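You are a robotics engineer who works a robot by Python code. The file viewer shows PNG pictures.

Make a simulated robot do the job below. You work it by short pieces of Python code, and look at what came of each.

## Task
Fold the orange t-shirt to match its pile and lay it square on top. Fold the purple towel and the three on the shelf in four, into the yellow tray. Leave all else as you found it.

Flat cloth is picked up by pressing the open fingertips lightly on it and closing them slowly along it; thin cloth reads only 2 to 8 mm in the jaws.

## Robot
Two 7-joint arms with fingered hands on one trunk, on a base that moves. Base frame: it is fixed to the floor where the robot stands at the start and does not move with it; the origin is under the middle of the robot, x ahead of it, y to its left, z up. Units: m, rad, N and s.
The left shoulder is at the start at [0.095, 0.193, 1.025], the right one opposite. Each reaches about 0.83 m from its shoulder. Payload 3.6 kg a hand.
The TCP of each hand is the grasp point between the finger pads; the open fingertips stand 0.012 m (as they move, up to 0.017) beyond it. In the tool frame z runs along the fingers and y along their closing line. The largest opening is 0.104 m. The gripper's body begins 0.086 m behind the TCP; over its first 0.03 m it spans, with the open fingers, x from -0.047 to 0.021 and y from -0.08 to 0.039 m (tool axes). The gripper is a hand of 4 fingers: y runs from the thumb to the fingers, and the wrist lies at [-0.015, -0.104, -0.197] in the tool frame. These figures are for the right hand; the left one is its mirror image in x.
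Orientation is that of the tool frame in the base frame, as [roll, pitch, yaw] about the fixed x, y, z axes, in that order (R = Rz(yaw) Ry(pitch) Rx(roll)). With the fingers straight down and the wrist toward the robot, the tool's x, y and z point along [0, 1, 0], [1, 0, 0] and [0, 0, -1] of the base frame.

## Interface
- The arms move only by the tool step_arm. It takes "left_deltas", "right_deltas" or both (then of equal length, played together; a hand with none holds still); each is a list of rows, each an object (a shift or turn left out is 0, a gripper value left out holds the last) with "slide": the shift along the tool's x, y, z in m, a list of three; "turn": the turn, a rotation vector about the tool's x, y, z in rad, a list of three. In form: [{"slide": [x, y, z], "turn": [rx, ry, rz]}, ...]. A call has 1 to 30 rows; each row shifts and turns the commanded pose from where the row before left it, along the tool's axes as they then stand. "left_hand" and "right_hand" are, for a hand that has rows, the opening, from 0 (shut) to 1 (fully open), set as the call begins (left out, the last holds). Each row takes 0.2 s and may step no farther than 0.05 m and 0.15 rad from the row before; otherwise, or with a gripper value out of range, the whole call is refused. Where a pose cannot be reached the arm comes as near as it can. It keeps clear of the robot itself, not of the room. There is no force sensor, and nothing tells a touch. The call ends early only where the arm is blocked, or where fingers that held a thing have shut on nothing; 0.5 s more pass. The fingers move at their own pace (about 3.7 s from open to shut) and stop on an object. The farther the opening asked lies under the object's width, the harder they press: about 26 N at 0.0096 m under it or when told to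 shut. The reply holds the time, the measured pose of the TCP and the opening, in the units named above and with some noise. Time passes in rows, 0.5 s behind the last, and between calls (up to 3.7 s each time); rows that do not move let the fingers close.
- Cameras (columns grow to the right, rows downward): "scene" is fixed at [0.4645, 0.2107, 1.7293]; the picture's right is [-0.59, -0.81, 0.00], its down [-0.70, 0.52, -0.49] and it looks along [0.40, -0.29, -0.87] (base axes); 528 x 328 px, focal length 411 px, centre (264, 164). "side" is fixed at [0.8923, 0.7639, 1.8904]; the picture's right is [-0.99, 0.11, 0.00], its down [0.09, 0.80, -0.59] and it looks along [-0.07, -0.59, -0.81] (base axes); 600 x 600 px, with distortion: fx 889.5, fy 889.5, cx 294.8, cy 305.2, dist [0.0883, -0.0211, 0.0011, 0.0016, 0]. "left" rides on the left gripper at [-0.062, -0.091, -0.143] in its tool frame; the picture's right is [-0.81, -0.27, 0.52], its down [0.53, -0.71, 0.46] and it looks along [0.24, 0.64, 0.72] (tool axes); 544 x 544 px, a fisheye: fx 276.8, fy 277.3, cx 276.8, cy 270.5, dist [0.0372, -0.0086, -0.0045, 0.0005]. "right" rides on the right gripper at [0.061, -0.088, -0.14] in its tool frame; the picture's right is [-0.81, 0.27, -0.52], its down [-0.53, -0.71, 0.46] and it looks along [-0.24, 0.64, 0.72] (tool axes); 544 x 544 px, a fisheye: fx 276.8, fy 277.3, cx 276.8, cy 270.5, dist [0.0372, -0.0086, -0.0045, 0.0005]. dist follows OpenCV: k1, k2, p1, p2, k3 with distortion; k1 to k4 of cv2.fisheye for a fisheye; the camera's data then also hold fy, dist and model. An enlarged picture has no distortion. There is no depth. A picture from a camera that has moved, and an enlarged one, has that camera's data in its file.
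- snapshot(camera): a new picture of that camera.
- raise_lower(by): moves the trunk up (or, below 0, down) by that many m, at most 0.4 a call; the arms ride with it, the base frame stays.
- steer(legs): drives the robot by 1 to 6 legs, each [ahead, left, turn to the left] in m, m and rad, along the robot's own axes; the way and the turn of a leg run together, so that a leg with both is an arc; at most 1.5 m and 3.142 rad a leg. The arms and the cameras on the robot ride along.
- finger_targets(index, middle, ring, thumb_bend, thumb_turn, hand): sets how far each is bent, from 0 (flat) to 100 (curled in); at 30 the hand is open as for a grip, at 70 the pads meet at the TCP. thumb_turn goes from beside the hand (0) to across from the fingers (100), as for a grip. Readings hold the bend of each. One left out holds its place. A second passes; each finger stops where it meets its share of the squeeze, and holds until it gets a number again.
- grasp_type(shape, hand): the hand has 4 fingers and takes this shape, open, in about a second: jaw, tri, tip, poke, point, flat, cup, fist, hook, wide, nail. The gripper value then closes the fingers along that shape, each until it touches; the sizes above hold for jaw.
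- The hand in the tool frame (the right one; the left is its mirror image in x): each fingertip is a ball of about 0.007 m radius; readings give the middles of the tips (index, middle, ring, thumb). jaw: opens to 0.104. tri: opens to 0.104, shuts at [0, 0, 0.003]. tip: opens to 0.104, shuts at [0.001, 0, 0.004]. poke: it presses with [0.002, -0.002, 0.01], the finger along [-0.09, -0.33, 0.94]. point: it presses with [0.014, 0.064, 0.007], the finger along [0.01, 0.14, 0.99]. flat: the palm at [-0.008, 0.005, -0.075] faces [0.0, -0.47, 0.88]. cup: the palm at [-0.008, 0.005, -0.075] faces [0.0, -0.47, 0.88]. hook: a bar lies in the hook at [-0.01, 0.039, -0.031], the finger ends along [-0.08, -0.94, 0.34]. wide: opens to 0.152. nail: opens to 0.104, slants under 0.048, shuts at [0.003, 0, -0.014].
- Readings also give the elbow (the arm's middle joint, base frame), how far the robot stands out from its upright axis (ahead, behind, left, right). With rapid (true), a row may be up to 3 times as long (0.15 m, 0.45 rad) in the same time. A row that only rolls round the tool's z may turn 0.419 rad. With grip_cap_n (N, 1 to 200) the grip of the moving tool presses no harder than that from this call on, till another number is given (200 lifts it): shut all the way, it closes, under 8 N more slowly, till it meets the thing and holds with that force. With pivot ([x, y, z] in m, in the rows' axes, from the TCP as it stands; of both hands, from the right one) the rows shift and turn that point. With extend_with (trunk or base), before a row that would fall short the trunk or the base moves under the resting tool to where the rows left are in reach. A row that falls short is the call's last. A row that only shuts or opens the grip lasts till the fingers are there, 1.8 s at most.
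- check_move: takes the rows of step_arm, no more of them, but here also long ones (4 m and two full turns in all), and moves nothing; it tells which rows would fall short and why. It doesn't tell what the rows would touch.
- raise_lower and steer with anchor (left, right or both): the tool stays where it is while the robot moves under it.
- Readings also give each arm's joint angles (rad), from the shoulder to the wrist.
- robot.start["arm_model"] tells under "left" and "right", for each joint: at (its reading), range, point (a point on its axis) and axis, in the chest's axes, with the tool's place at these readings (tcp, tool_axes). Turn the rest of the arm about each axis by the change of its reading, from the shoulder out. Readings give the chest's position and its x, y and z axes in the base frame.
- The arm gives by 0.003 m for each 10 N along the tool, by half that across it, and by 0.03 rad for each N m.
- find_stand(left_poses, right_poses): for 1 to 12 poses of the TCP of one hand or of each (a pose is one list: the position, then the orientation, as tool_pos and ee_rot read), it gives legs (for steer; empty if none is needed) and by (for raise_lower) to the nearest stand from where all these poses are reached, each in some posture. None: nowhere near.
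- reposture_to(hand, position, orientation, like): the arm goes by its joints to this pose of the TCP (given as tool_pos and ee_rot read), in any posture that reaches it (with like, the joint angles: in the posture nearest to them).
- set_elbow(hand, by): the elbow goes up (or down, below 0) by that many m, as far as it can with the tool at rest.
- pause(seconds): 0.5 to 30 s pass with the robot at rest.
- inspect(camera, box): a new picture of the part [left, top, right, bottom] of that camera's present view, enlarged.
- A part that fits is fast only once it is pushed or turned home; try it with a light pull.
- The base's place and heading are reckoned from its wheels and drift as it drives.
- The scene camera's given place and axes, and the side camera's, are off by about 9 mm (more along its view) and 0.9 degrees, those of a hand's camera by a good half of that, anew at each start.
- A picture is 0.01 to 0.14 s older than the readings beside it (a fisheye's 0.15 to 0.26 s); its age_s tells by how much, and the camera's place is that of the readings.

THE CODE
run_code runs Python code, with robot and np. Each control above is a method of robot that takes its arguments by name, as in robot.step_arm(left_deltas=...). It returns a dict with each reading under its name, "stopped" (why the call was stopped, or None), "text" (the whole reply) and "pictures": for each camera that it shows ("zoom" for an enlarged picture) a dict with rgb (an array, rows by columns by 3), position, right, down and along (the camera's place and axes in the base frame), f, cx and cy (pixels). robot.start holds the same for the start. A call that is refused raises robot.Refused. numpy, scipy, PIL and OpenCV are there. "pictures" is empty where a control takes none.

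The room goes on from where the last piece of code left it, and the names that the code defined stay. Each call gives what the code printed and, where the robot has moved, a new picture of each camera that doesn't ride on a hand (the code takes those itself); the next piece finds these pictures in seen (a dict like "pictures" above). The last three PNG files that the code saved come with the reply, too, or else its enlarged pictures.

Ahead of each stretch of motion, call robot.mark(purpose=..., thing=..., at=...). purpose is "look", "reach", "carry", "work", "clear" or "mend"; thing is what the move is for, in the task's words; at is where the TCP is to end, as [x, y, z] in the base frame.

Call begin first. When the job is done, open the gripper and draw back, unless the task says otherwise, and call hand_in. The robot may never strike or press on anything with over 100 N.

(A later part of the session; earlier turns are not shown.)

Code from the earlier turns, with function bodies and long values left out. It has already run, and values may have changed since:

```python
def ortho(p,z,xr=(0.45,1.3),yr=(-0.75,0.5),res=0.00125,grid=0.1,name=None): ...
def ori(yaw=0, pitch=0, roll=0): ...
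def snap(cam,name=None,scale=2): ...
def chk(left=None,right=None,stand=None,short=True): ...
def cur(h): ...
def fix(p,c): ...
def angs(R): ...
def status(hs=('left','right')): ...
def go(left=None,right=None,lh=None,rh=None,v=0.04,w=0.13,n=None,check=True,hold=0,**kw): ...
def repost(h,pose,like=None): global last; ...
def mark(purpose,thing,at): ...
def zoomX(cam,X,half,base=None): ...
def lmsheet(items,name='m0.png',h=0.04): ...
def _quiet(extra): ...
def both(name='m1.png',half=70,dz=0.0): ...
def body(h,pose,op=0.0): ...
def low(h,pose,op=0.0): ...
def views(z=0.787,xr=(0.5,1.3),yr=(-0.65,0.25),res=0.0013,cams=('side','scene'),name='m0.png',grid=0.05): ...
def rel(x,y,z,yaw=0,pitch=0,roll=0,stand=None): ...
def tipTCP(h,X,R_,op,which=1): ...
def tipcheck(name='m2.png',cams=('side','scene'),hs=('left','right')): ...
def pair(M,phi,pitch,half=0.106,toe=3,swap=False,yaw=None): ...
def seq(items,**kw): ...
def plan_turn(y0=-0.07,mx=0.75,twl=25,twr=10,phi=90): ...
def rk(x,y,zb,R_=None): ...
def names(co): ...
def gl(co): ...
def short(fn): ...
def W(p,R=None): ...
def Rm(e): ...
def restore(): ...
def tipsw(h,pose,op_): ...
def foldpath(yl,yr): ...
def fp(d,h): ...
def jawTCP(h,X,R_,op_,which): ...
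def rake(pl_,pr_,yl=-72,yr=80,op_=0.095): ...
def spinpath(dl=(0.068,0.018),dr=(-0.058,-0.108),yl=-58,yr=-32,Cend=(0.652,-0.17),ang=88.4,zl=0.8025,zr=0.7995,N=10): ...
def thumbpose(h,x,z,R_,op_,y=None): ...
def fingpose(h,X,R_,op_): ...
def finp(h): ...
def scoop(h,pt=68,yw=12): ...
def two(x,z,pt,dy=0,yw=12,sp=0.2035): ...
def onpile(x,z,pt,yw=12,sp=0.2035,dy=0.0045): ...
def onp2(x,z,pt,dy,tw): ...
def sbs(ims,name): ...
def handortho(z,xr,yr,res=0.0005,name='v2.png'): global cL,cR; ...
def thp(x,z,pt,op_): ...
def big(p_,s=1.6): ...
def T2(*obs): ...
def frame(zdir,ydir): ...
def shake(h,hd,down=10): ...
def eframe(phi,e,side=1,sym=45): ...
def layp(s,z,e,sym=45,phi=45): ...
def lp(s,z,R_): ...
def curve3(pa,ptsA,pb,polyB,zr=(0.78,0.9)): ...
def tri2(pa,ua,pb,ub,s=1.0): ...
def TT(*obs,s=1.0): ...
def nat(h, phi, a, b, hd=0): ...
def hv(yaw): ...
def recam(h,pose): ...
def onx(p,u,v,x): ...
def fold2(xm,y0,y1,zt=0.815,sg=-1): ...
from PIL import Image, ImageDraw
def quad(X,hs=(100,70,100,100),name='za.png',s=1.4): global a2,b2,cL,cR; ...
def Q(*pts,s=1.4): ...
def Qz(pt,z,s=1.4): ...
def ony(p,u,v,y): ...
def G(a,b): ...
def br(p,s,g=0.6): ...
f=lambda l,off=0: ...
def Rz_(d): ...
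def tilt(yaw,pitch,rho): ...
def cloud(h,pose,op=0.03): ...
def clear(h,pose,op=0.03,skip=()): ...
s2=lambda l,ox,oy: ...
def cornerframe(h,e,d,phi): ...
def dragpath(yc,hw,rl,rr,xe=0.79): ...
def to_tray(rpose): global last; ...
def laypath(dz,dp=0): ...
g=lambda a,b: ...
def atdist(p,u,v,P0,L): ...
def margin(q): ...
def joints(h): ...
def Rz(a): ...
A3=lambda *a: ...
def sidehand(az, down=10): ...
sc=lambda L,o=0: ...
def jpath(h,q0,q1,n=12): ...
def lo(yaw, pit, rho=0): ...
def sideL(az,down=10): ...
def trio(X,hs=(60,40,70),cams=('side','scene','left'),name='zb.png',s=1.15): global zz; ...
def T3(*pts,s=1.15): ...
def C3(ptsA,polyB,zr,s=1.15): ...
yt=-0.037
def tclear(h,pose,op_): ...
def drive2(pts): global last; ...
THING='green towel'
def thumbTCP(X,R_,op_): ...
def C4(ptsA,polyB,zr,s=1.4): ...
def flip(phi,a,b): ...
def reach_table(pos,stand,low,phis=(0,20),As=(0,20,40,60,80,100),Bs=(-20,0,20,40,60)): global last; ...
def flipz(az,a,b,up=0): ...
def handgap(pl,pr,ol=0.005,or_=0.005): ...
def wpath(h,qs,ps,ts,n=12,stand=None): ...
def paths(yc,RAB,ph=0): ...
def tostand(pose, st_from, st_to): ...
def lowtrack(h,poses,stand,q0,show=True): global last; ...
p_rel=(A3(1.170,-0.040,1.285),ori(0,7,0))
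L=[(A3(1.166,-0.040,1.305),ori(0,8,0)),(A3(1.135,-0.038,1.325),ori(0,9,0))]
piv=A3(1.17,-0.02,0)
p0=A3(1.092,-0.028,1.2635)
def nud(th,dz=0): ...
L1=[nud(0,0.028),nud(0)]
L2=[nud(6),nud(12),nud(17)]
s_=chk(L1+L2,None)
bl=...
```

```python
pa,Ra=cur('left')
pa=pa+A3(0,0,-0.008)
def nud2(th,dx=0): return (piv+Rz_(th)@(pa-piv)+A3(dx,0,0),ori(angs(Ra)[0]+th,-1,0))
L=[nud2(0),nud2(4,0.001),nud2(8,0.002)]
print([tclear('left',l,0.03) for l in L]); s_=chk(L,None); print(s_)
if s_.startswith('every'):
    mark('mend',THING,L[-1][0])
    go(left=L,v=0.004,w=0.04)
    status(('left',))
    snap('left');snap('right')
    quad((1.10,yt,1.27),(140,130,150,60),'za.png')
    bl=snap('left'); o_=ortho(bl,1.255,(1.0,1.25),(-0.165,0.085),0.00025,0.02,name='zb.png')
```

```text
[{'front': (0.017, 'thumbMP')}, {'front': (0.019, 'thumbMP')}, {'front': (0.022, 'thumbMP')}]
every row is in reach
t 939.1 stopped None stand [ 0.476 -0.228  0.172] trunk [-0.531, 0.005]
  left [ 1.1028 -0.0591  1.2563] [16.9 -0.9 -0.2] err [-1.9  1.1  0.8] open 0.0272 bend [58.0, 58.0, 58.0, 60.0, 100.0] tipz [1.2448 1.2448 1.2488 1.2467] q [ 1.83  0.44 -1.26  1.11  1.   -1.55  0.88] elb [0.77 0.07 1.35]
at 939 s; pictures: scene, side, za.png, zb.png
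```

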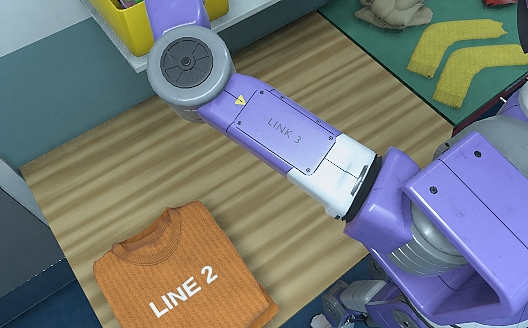

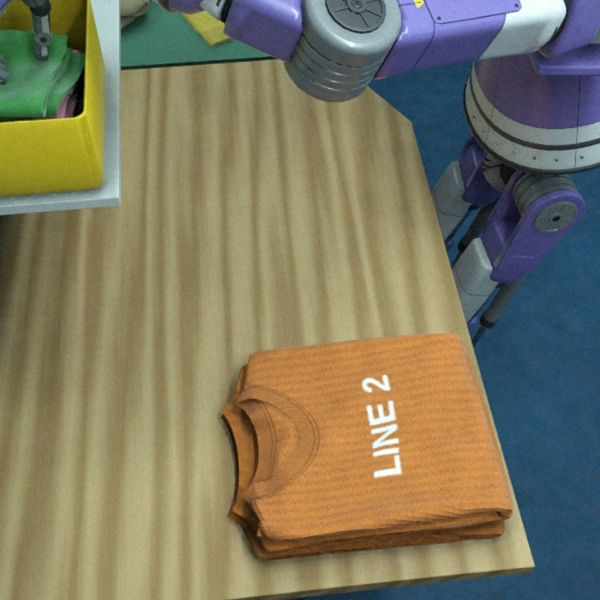

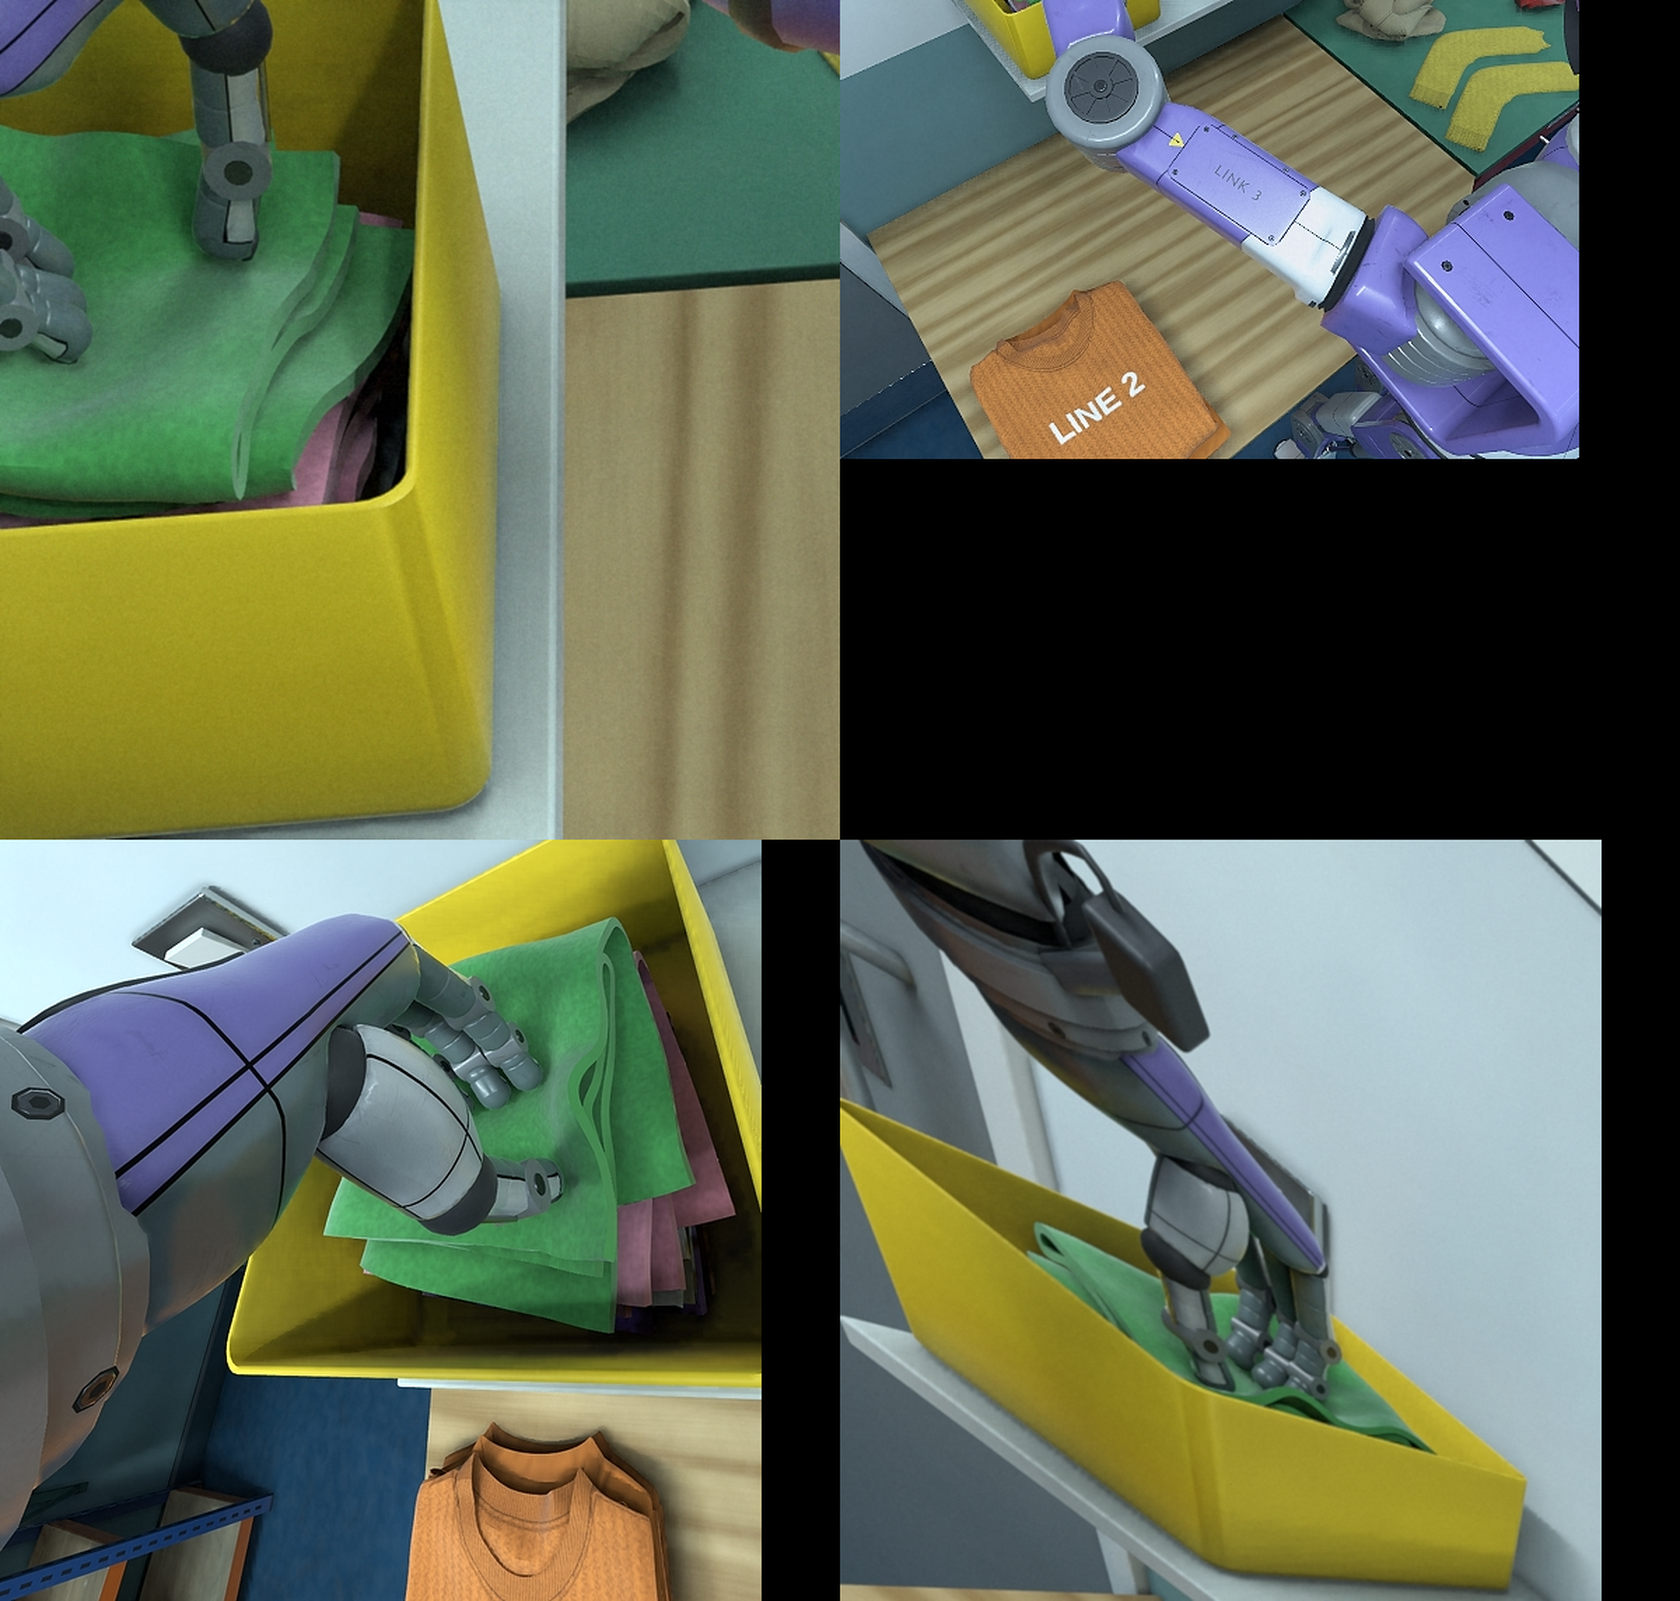

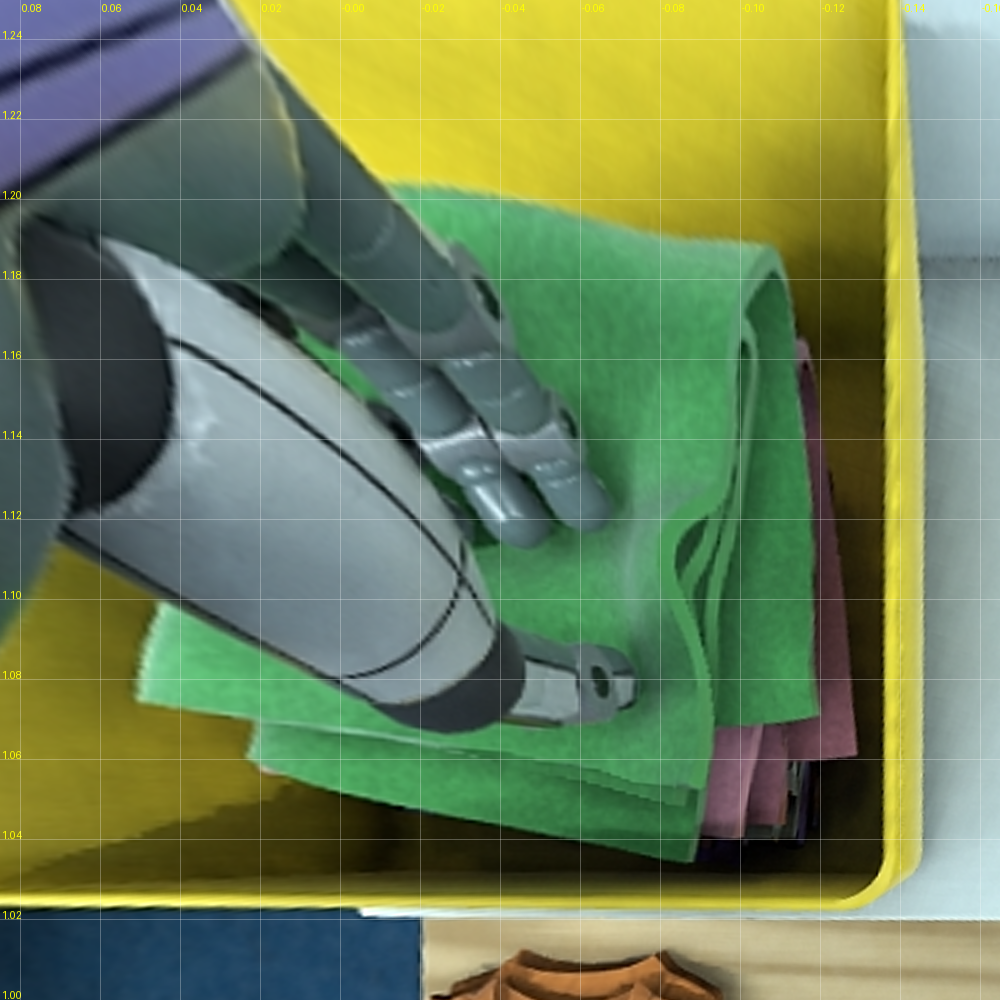

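```python
Q((338,155),(611,1262)); Q((357,208),(603,1277)); Q((413,232),(613,1332)); print(Qz((693,1183),1.24))
pb,Rb=cur('left')
L=[(pb+A3(0.004,-0.008,0),ori(18.5,-1,0)),(pb+A3(0.009,-0.016,0),ori(20,-1,0))]
print([tclear('left',l,0.03) for l in L]); s_=chk(L,None); print(s_)
if s_.startswith('every'):
    mark('mend',THING,L[-1][0])
    go(left=L,v=0.004,w=0.04)
    status(('left',))
    snap('left');snap('right')
    quad((1.10,yt,1.27),(140,130,150,60),'za.png')
    bl=snap('left'); o_=ortho(bl,1.245,(1.0,1.25),(-0.165,0.085),0.00025,0.02,name='zb.png')
```

```text
(array([ 1.0555, -0.0888,  1.2536]), array([3.1, 3.1]))
(array([ 1.0523, -0.0808,  1.2428]), array([3.1, 3.1]))
(array([ 1.0381, -0.0791,  1.2358]), array([4.2, 4.2]))
[ 1.0745 -0.1159  1.24  ]
[{'front': (0.025, 'thumbMP')}, {'front': (0.03, 'thumbMP'), 'right': (0.033, 'thumbMP')}]
every row is in reach
t 940.9 stopped None stand [ 0.476 -0.228  0.172] trunk [-0.531, 0.005]
  left [ 1.1124 -0.0749  1.2561] [19.8 -0.9 -0.1] err [-1.3  1.3  0.6] open 0.0286 bend [59.0, 59.0, 58.0, 59.0, 100.0] tipz [1.2457 1.2445 1.2487 1.2469] q [ 1.84  0.35 -1.27  1.01  0.97 -1.56  0.91] elb [0.78 0.05 1.36]
at 941 s; pictures: scene, side, za.png, zb.png
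```

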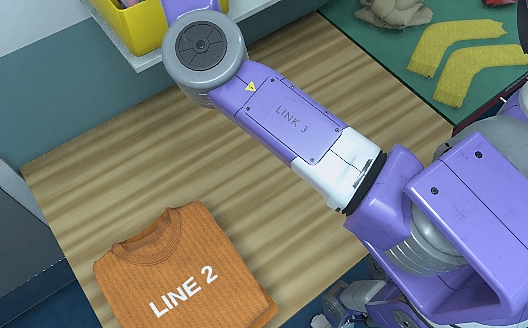

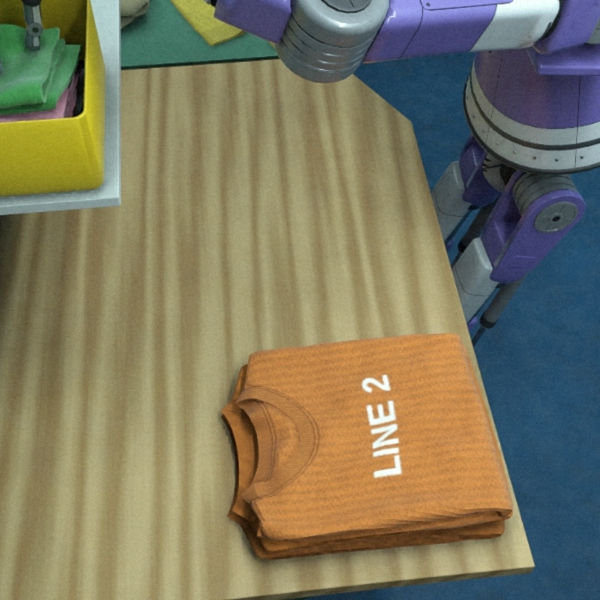

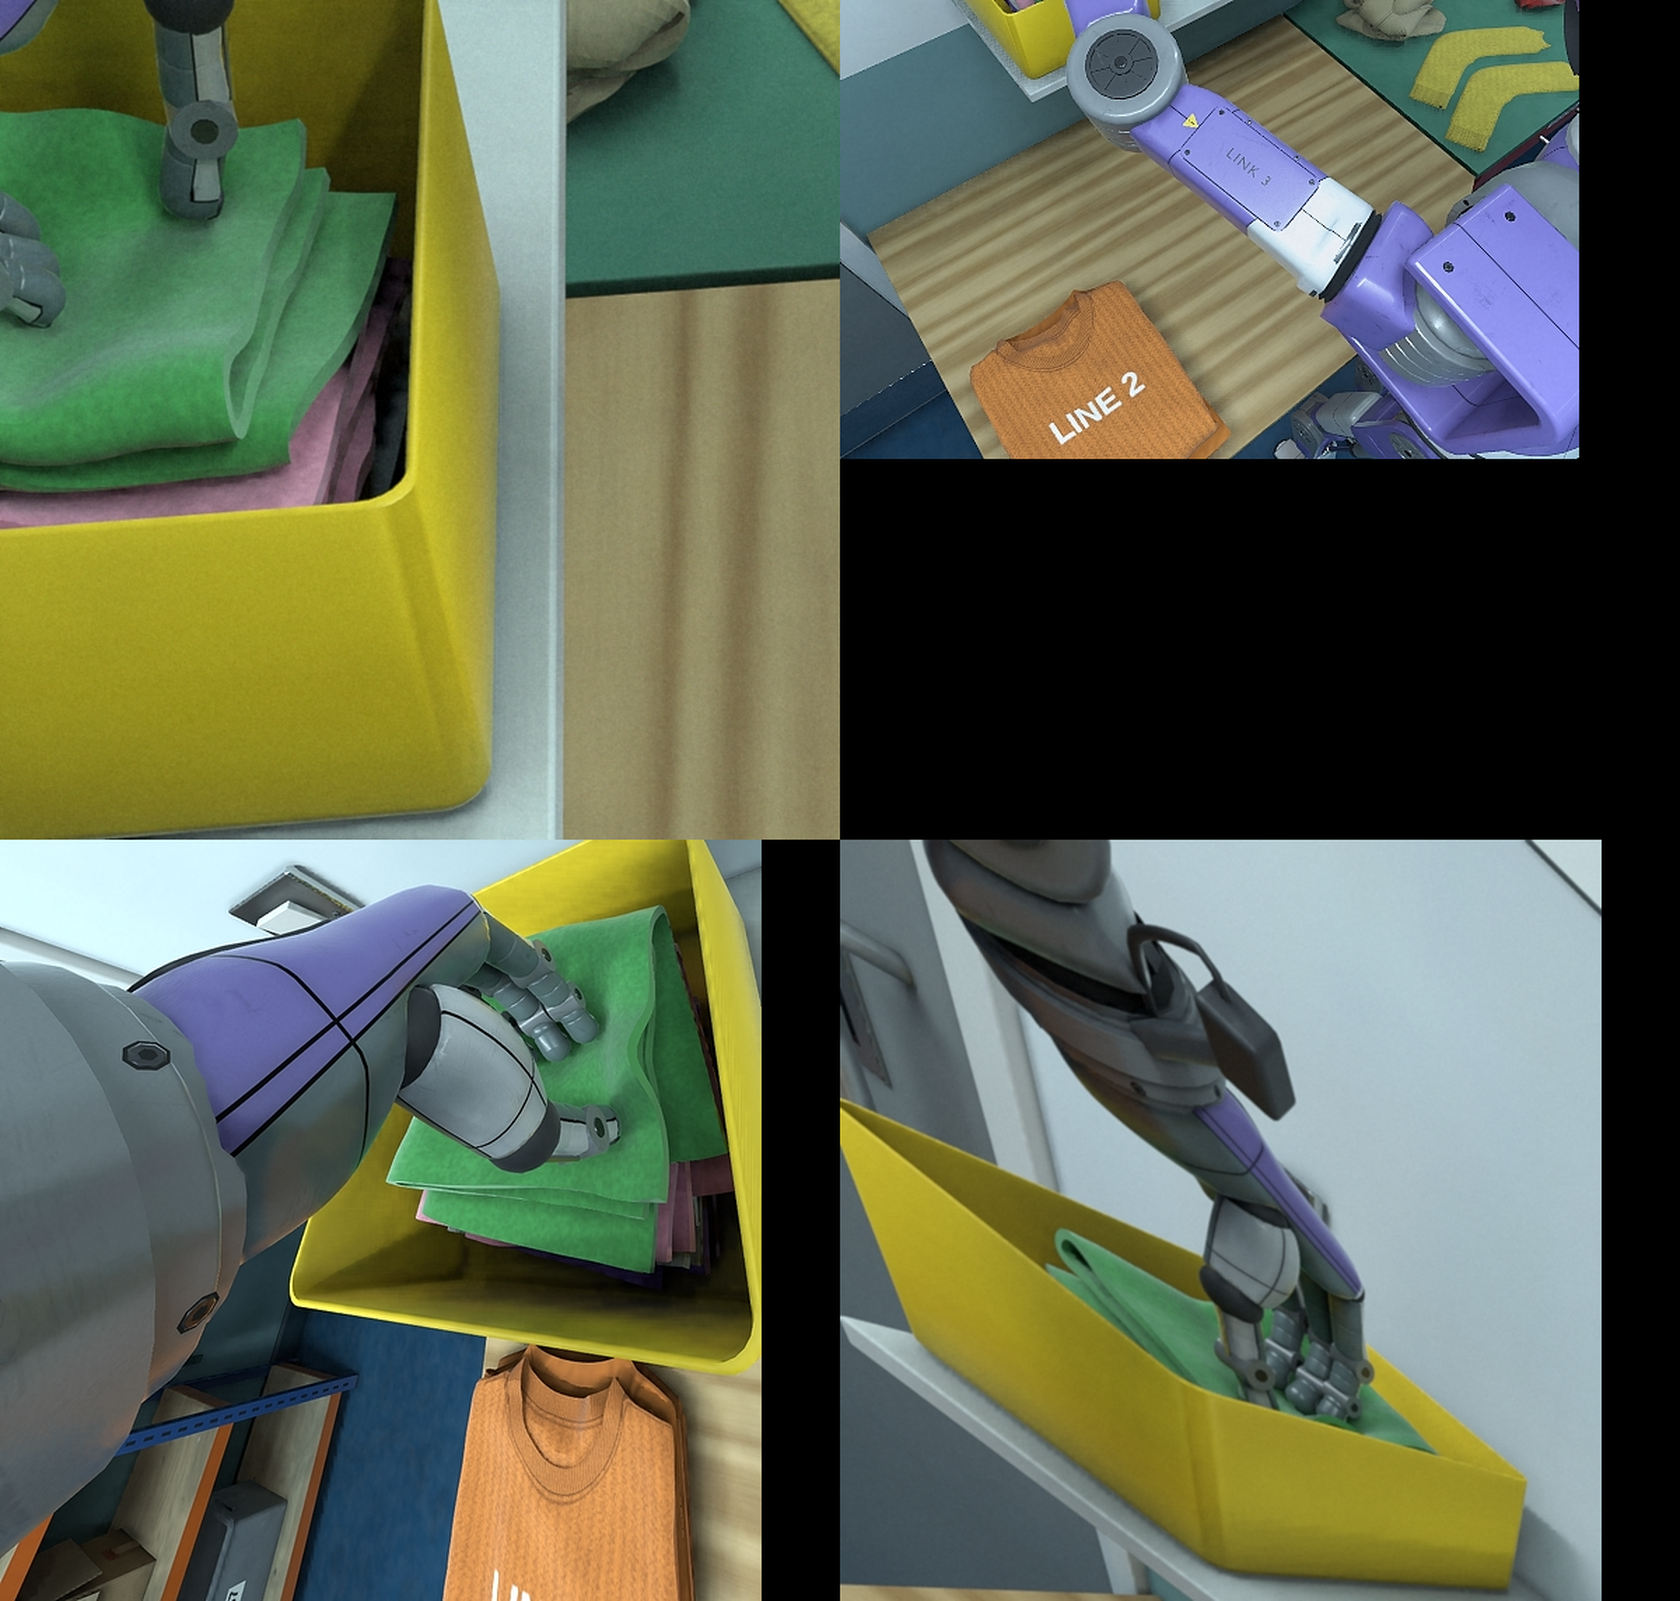

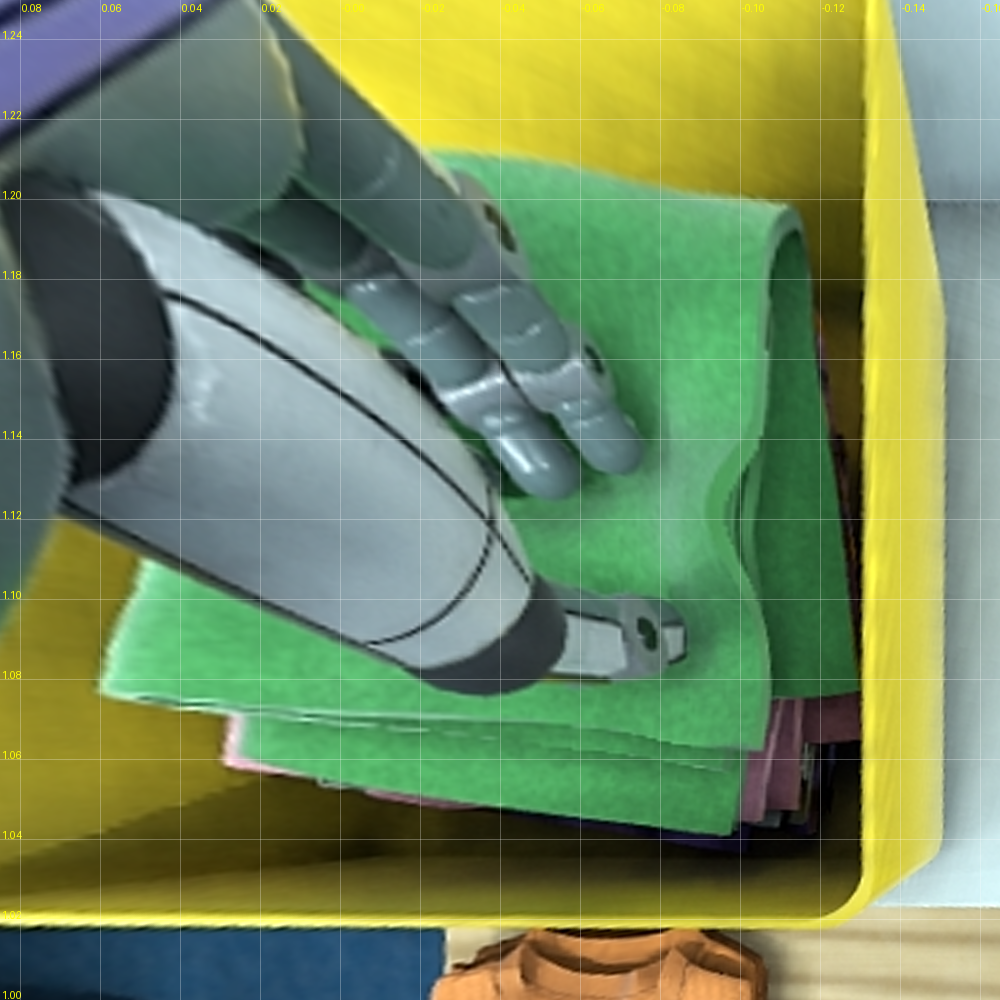

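```python
pb,Rb=cur('left')
L=[(pb+A3(0,0,0.02),Rb),(A3(1.105,-0.06,1.325),ori(12,8,0))]
print(chk(L,None))
mark('clear',THING,L[-1][0])
go(left=L,v=0.014)
status(('left',))
snap('left');snap('right')
quad((1.10,yt,1.26),(140,130,110,60),'za.png')
bl=snap('left'); o_=ortho(bl,1.248,(1.0,1.25),(-0.165,0.085),0.00025,0.02,name='zb.png')
```

```text
every row is in reach
t 942.8 stopped None stand [ 0.476 -0.228  0.172] trunk [-0.531, 0.005]
  left [ 1.1036 -0.0588  1.3251] [12.   8.1  0.2] err [-1.4  1.2  0.1] open 0.032 bend [59.0, 59.0, 59.0, 57.0, 100.0] tipz [1.3182 1.3169 1.3214 1.3126] q [ 1.93  0.48 -1.25  1.2   0.98 -1.52  0.83] elb [0.76 0.08 1.38]
at 943 s; pictures: scene, side, za.png, zb.png
```

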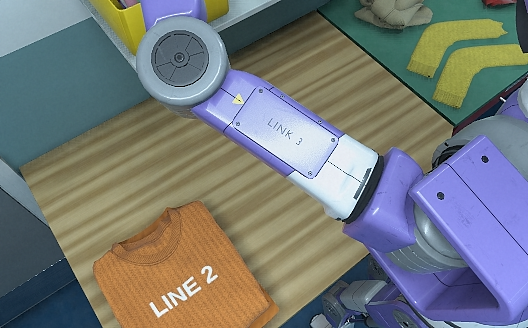

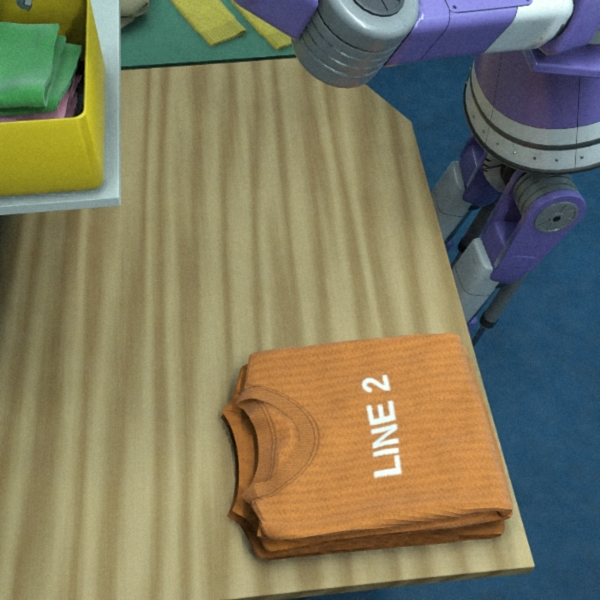

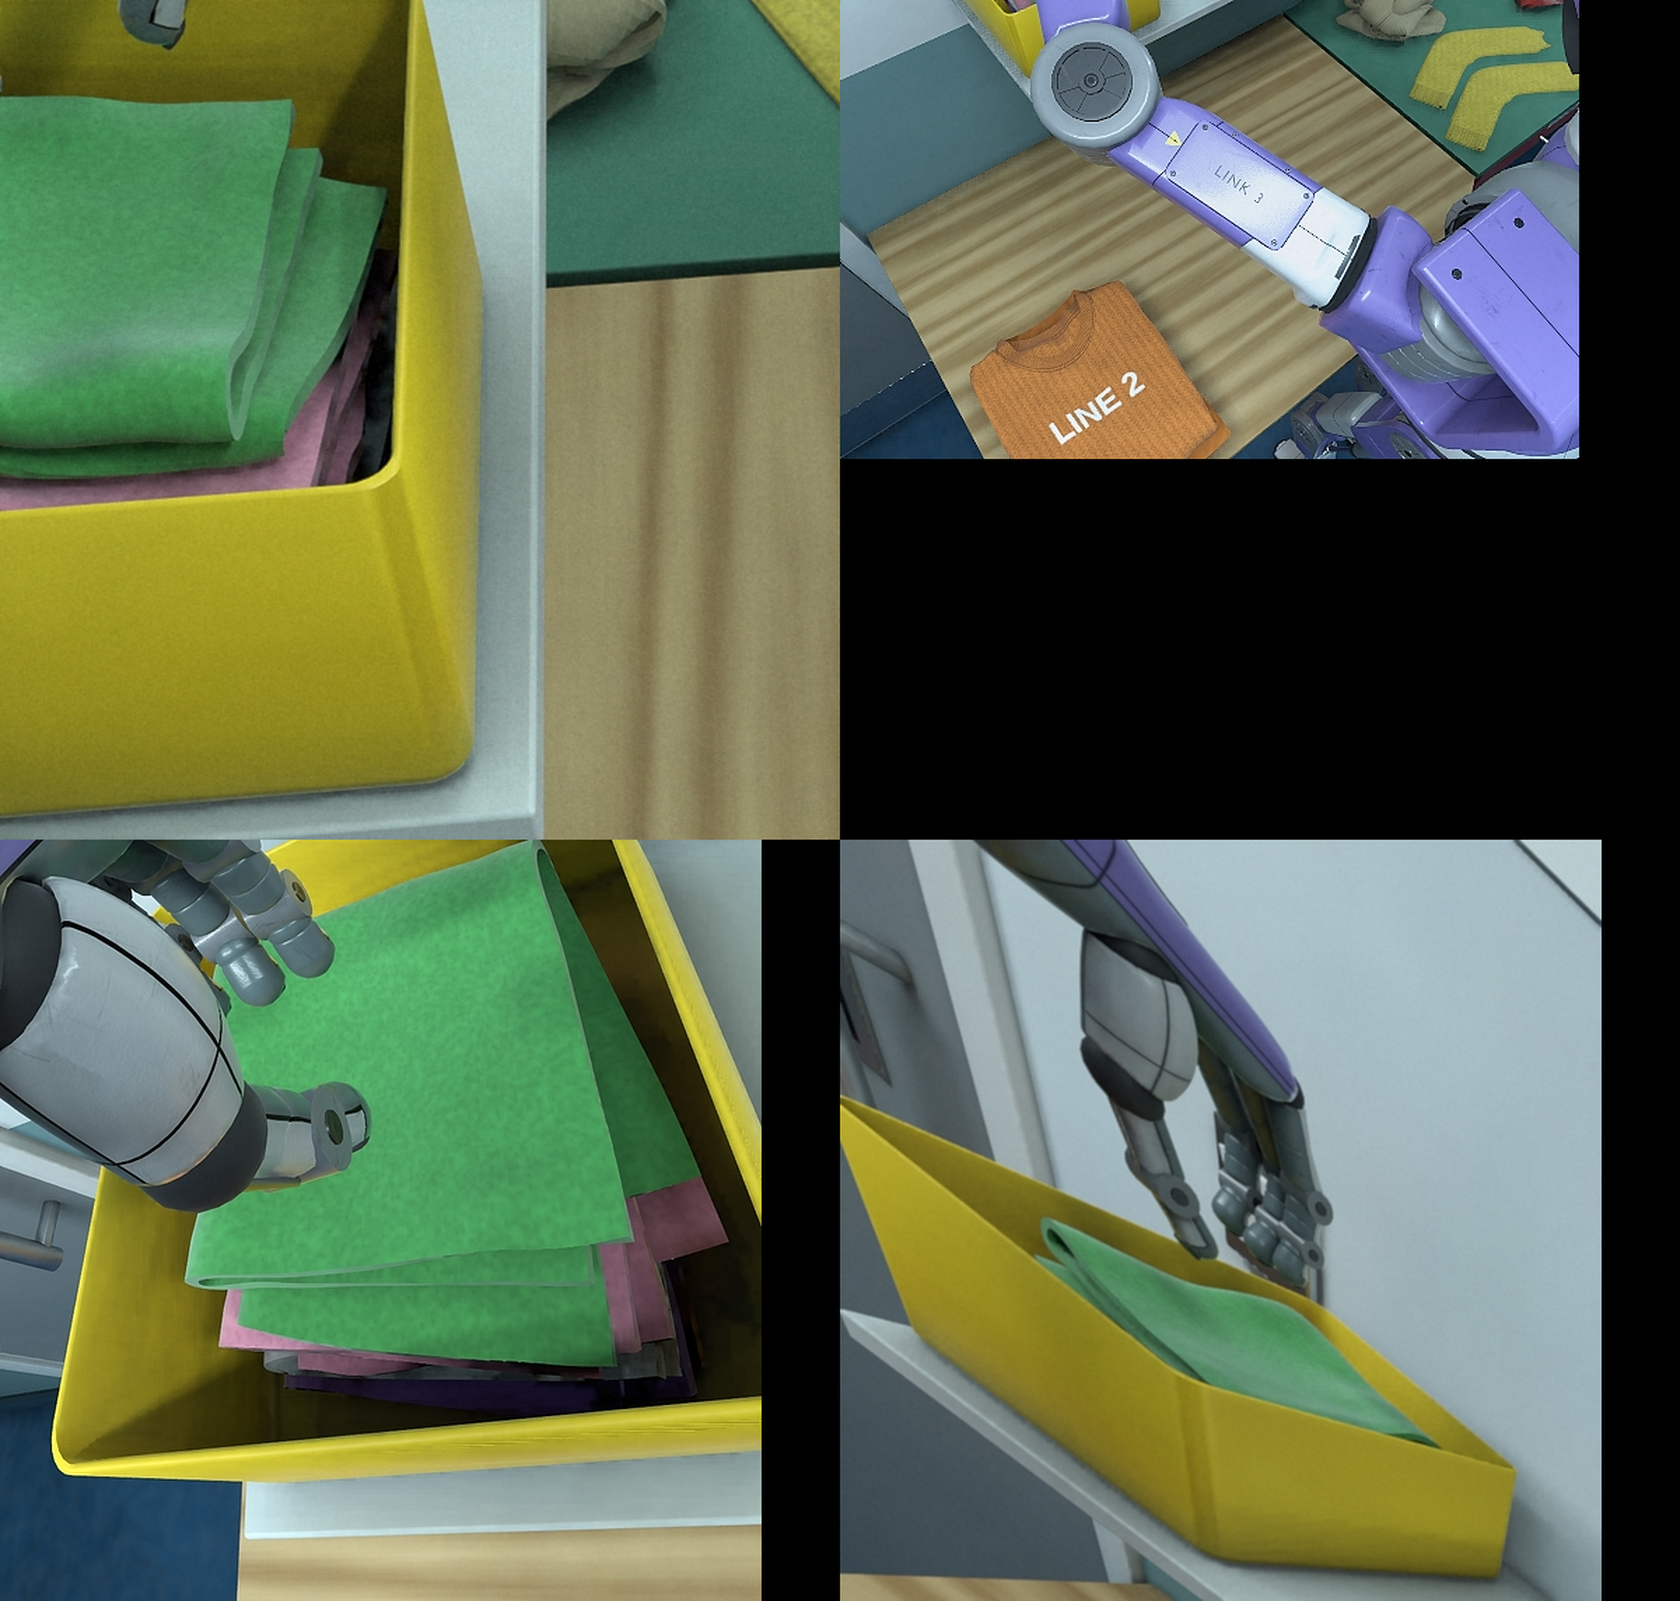

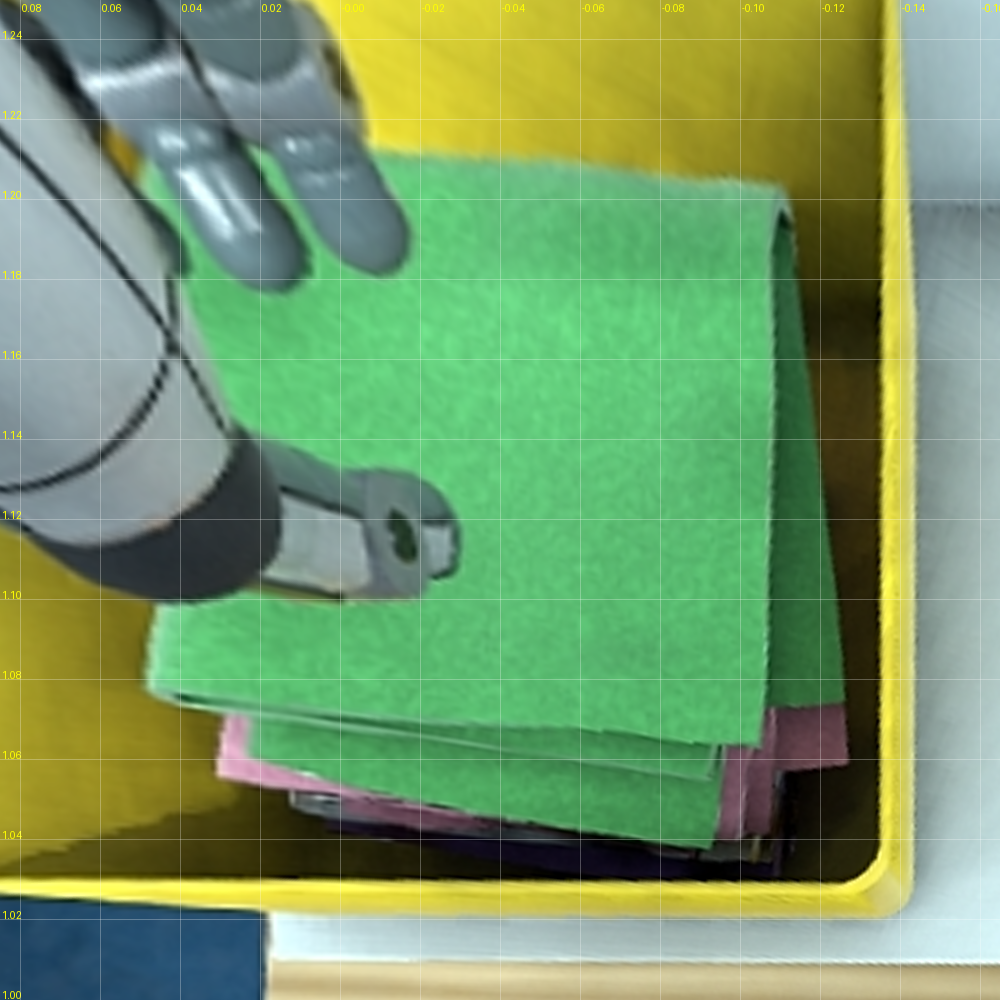

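```python
L=[(A3(0.99,-0.045,1.36),ori(6,10,0)),(A3(0.84,-0.06,1.27),ori(0,14,0))]
Rr=[(A3(0.88,-0.58,1.31),ori(8,15,0)),(A3(0.83,-0.52,1.26),ori(5,15,0))]
print([clear('left',l,0.1) for l in L]); s_=chk(L,Rr); print(s_)
if s_.startswith('every'):
    mark('clear',THING,L[-1][0])
    go(left=L[:1],right=Rr[:1],lh=1.0,rh=1.0,v=0.025)
    bl=snap('left'); zt=zoomX('left',(1.12,yt,1.25),85,base=bl)
    go(left=L[1:],right=Rr[1:],v=0.025)
    status()
    snap('left','l.png',2);snap('right','r.png',2)
    Image.fromarray(zt['rgb']).resize((900,900),Image.LANCZOS).save('zb.png')
```

```text
[{}, {}]
every row is in reach
t 946.9 stopped None stand [ 0.476 -0.228  0.172] trunk [-0.531, 0.005]
  left [ 0.8387 -0.0599  1.2699] [ 0.1 14.2 -0.2] err [-1.3  0.1 -0.1] open 0.1019 bend [31.0, 30.0, 30.0, 30.0, 97.0] tipz [1.2737 1.2733 1.2778 1.2457] q [ 1.81  1.07 -1.08  2.51  1.18 -1.71  1.32] elb [0.65 0.23 1.34]
  right [ 0.8292 -0.5203  1.2603] [ 5.3 15.2 -0.1] err [-0.8 -0.3  0.3] open 0.097 bend [32.0, 30.0, 30.0, 34.0, 97.0] tipz [1.264  1.2646 1.2686 1.2376] q [ 0.94  1.83 -0.39  2.45  1.39 -1.    0.82] elb [ 0.46 -0.73  1.38]
at 948 s; pictures: scene, side, l.png, r.png, zb.png
```

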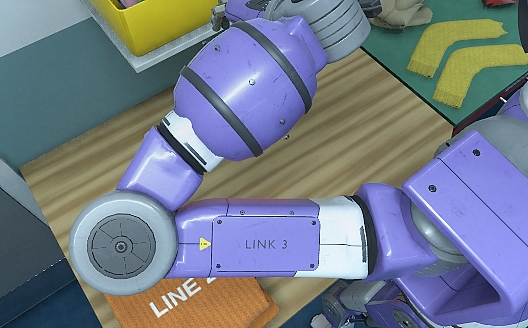

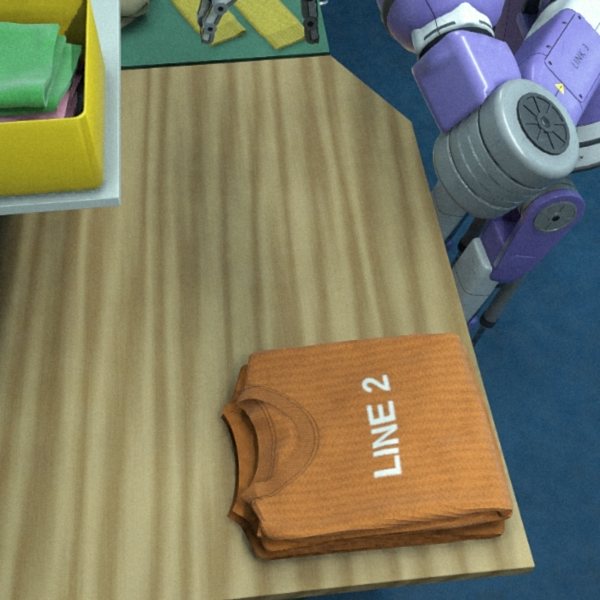

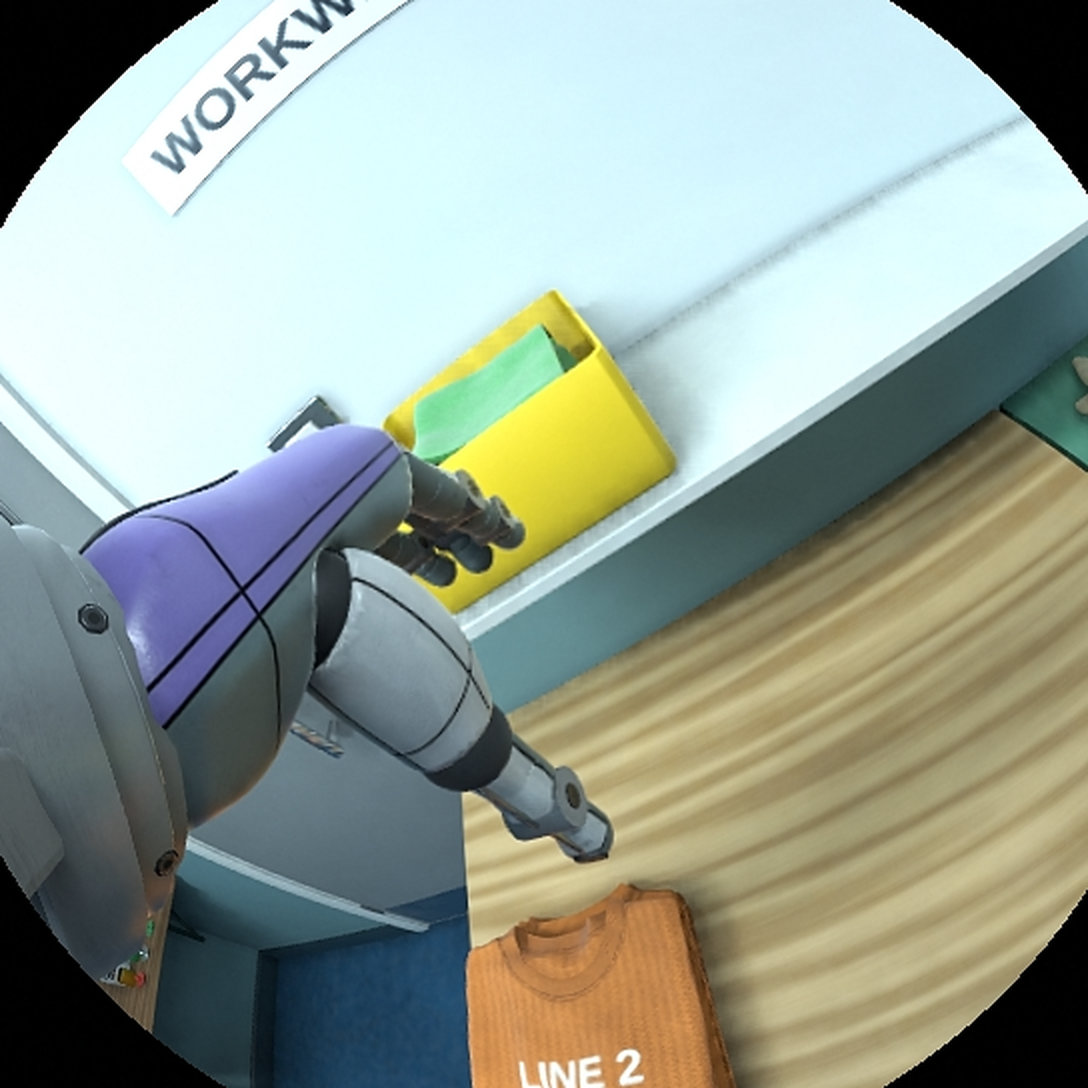

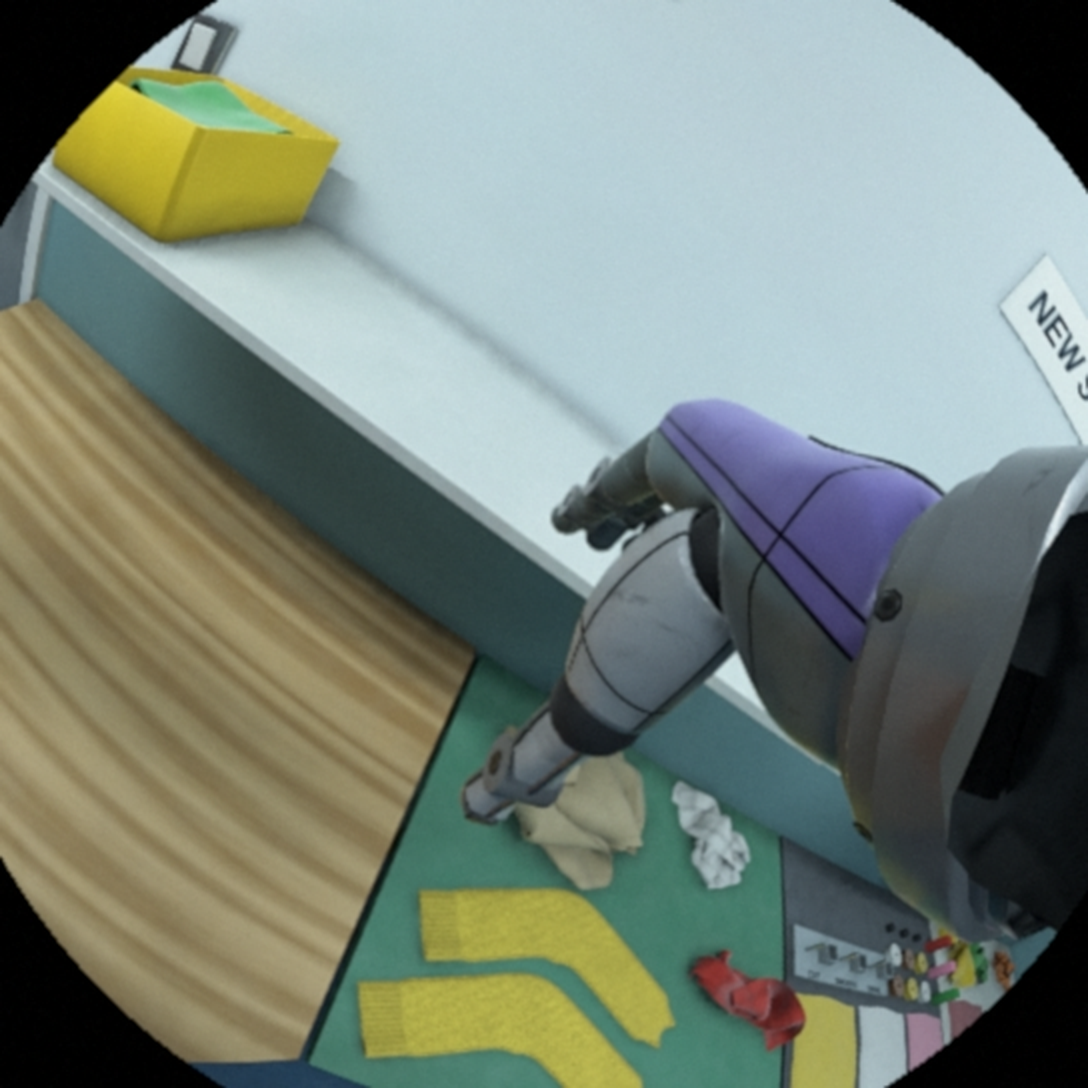

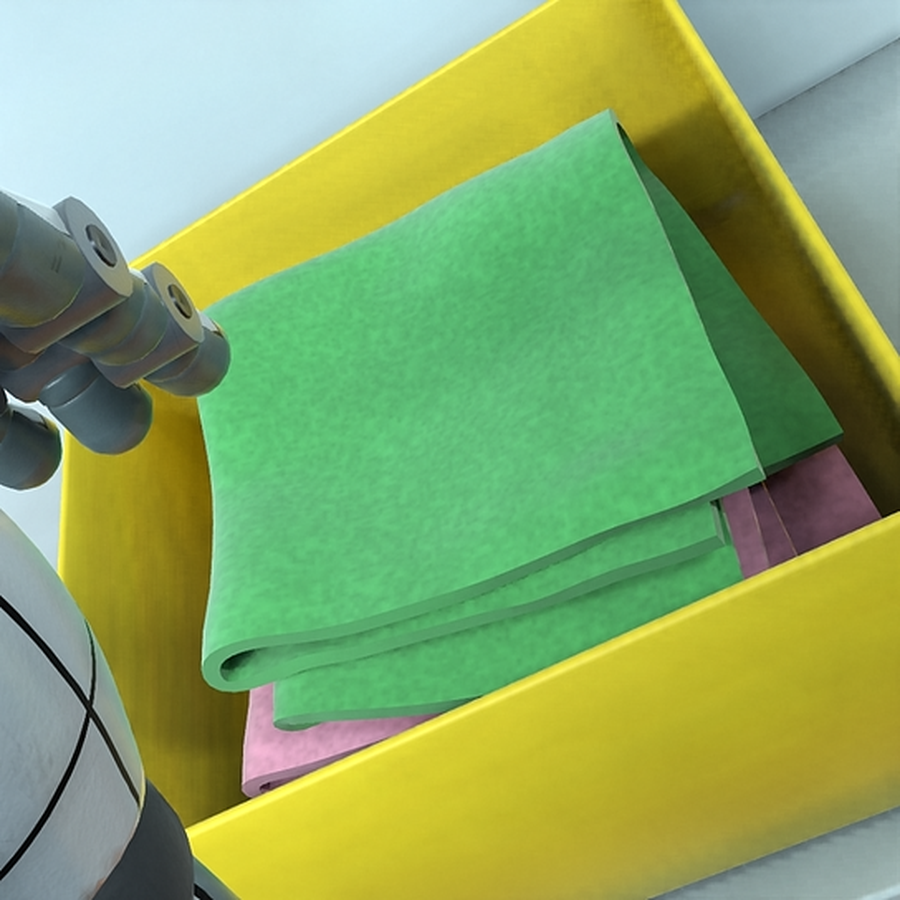

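```python
s0=robot.start['pictures']; a=snap('side'); b=snap('scene')
im=Image.new('RGB',(1200,930))
im.paste(Image.fromarray(s0['side']['rgb']),(0,0)); im.paste(Image.fromarray(a['rgb']),(600,0))
im.paste(Image.fromarray(s0['scene']['rgb']),(0,600)); im.paste(Image.fromarray(b['rgb']),(600,600))
im.resize((1680,1302),Image.LANCZOS).save('za.png')
z=zoomX('side',(0.74,0.215,0.83),175,base=a); Image.fromarray(z['rgb']).resize((1000,1000),Image.LANCZOS).save('zb.png')
```

```text
at 951 s; pictures: za.png, zb.png
```

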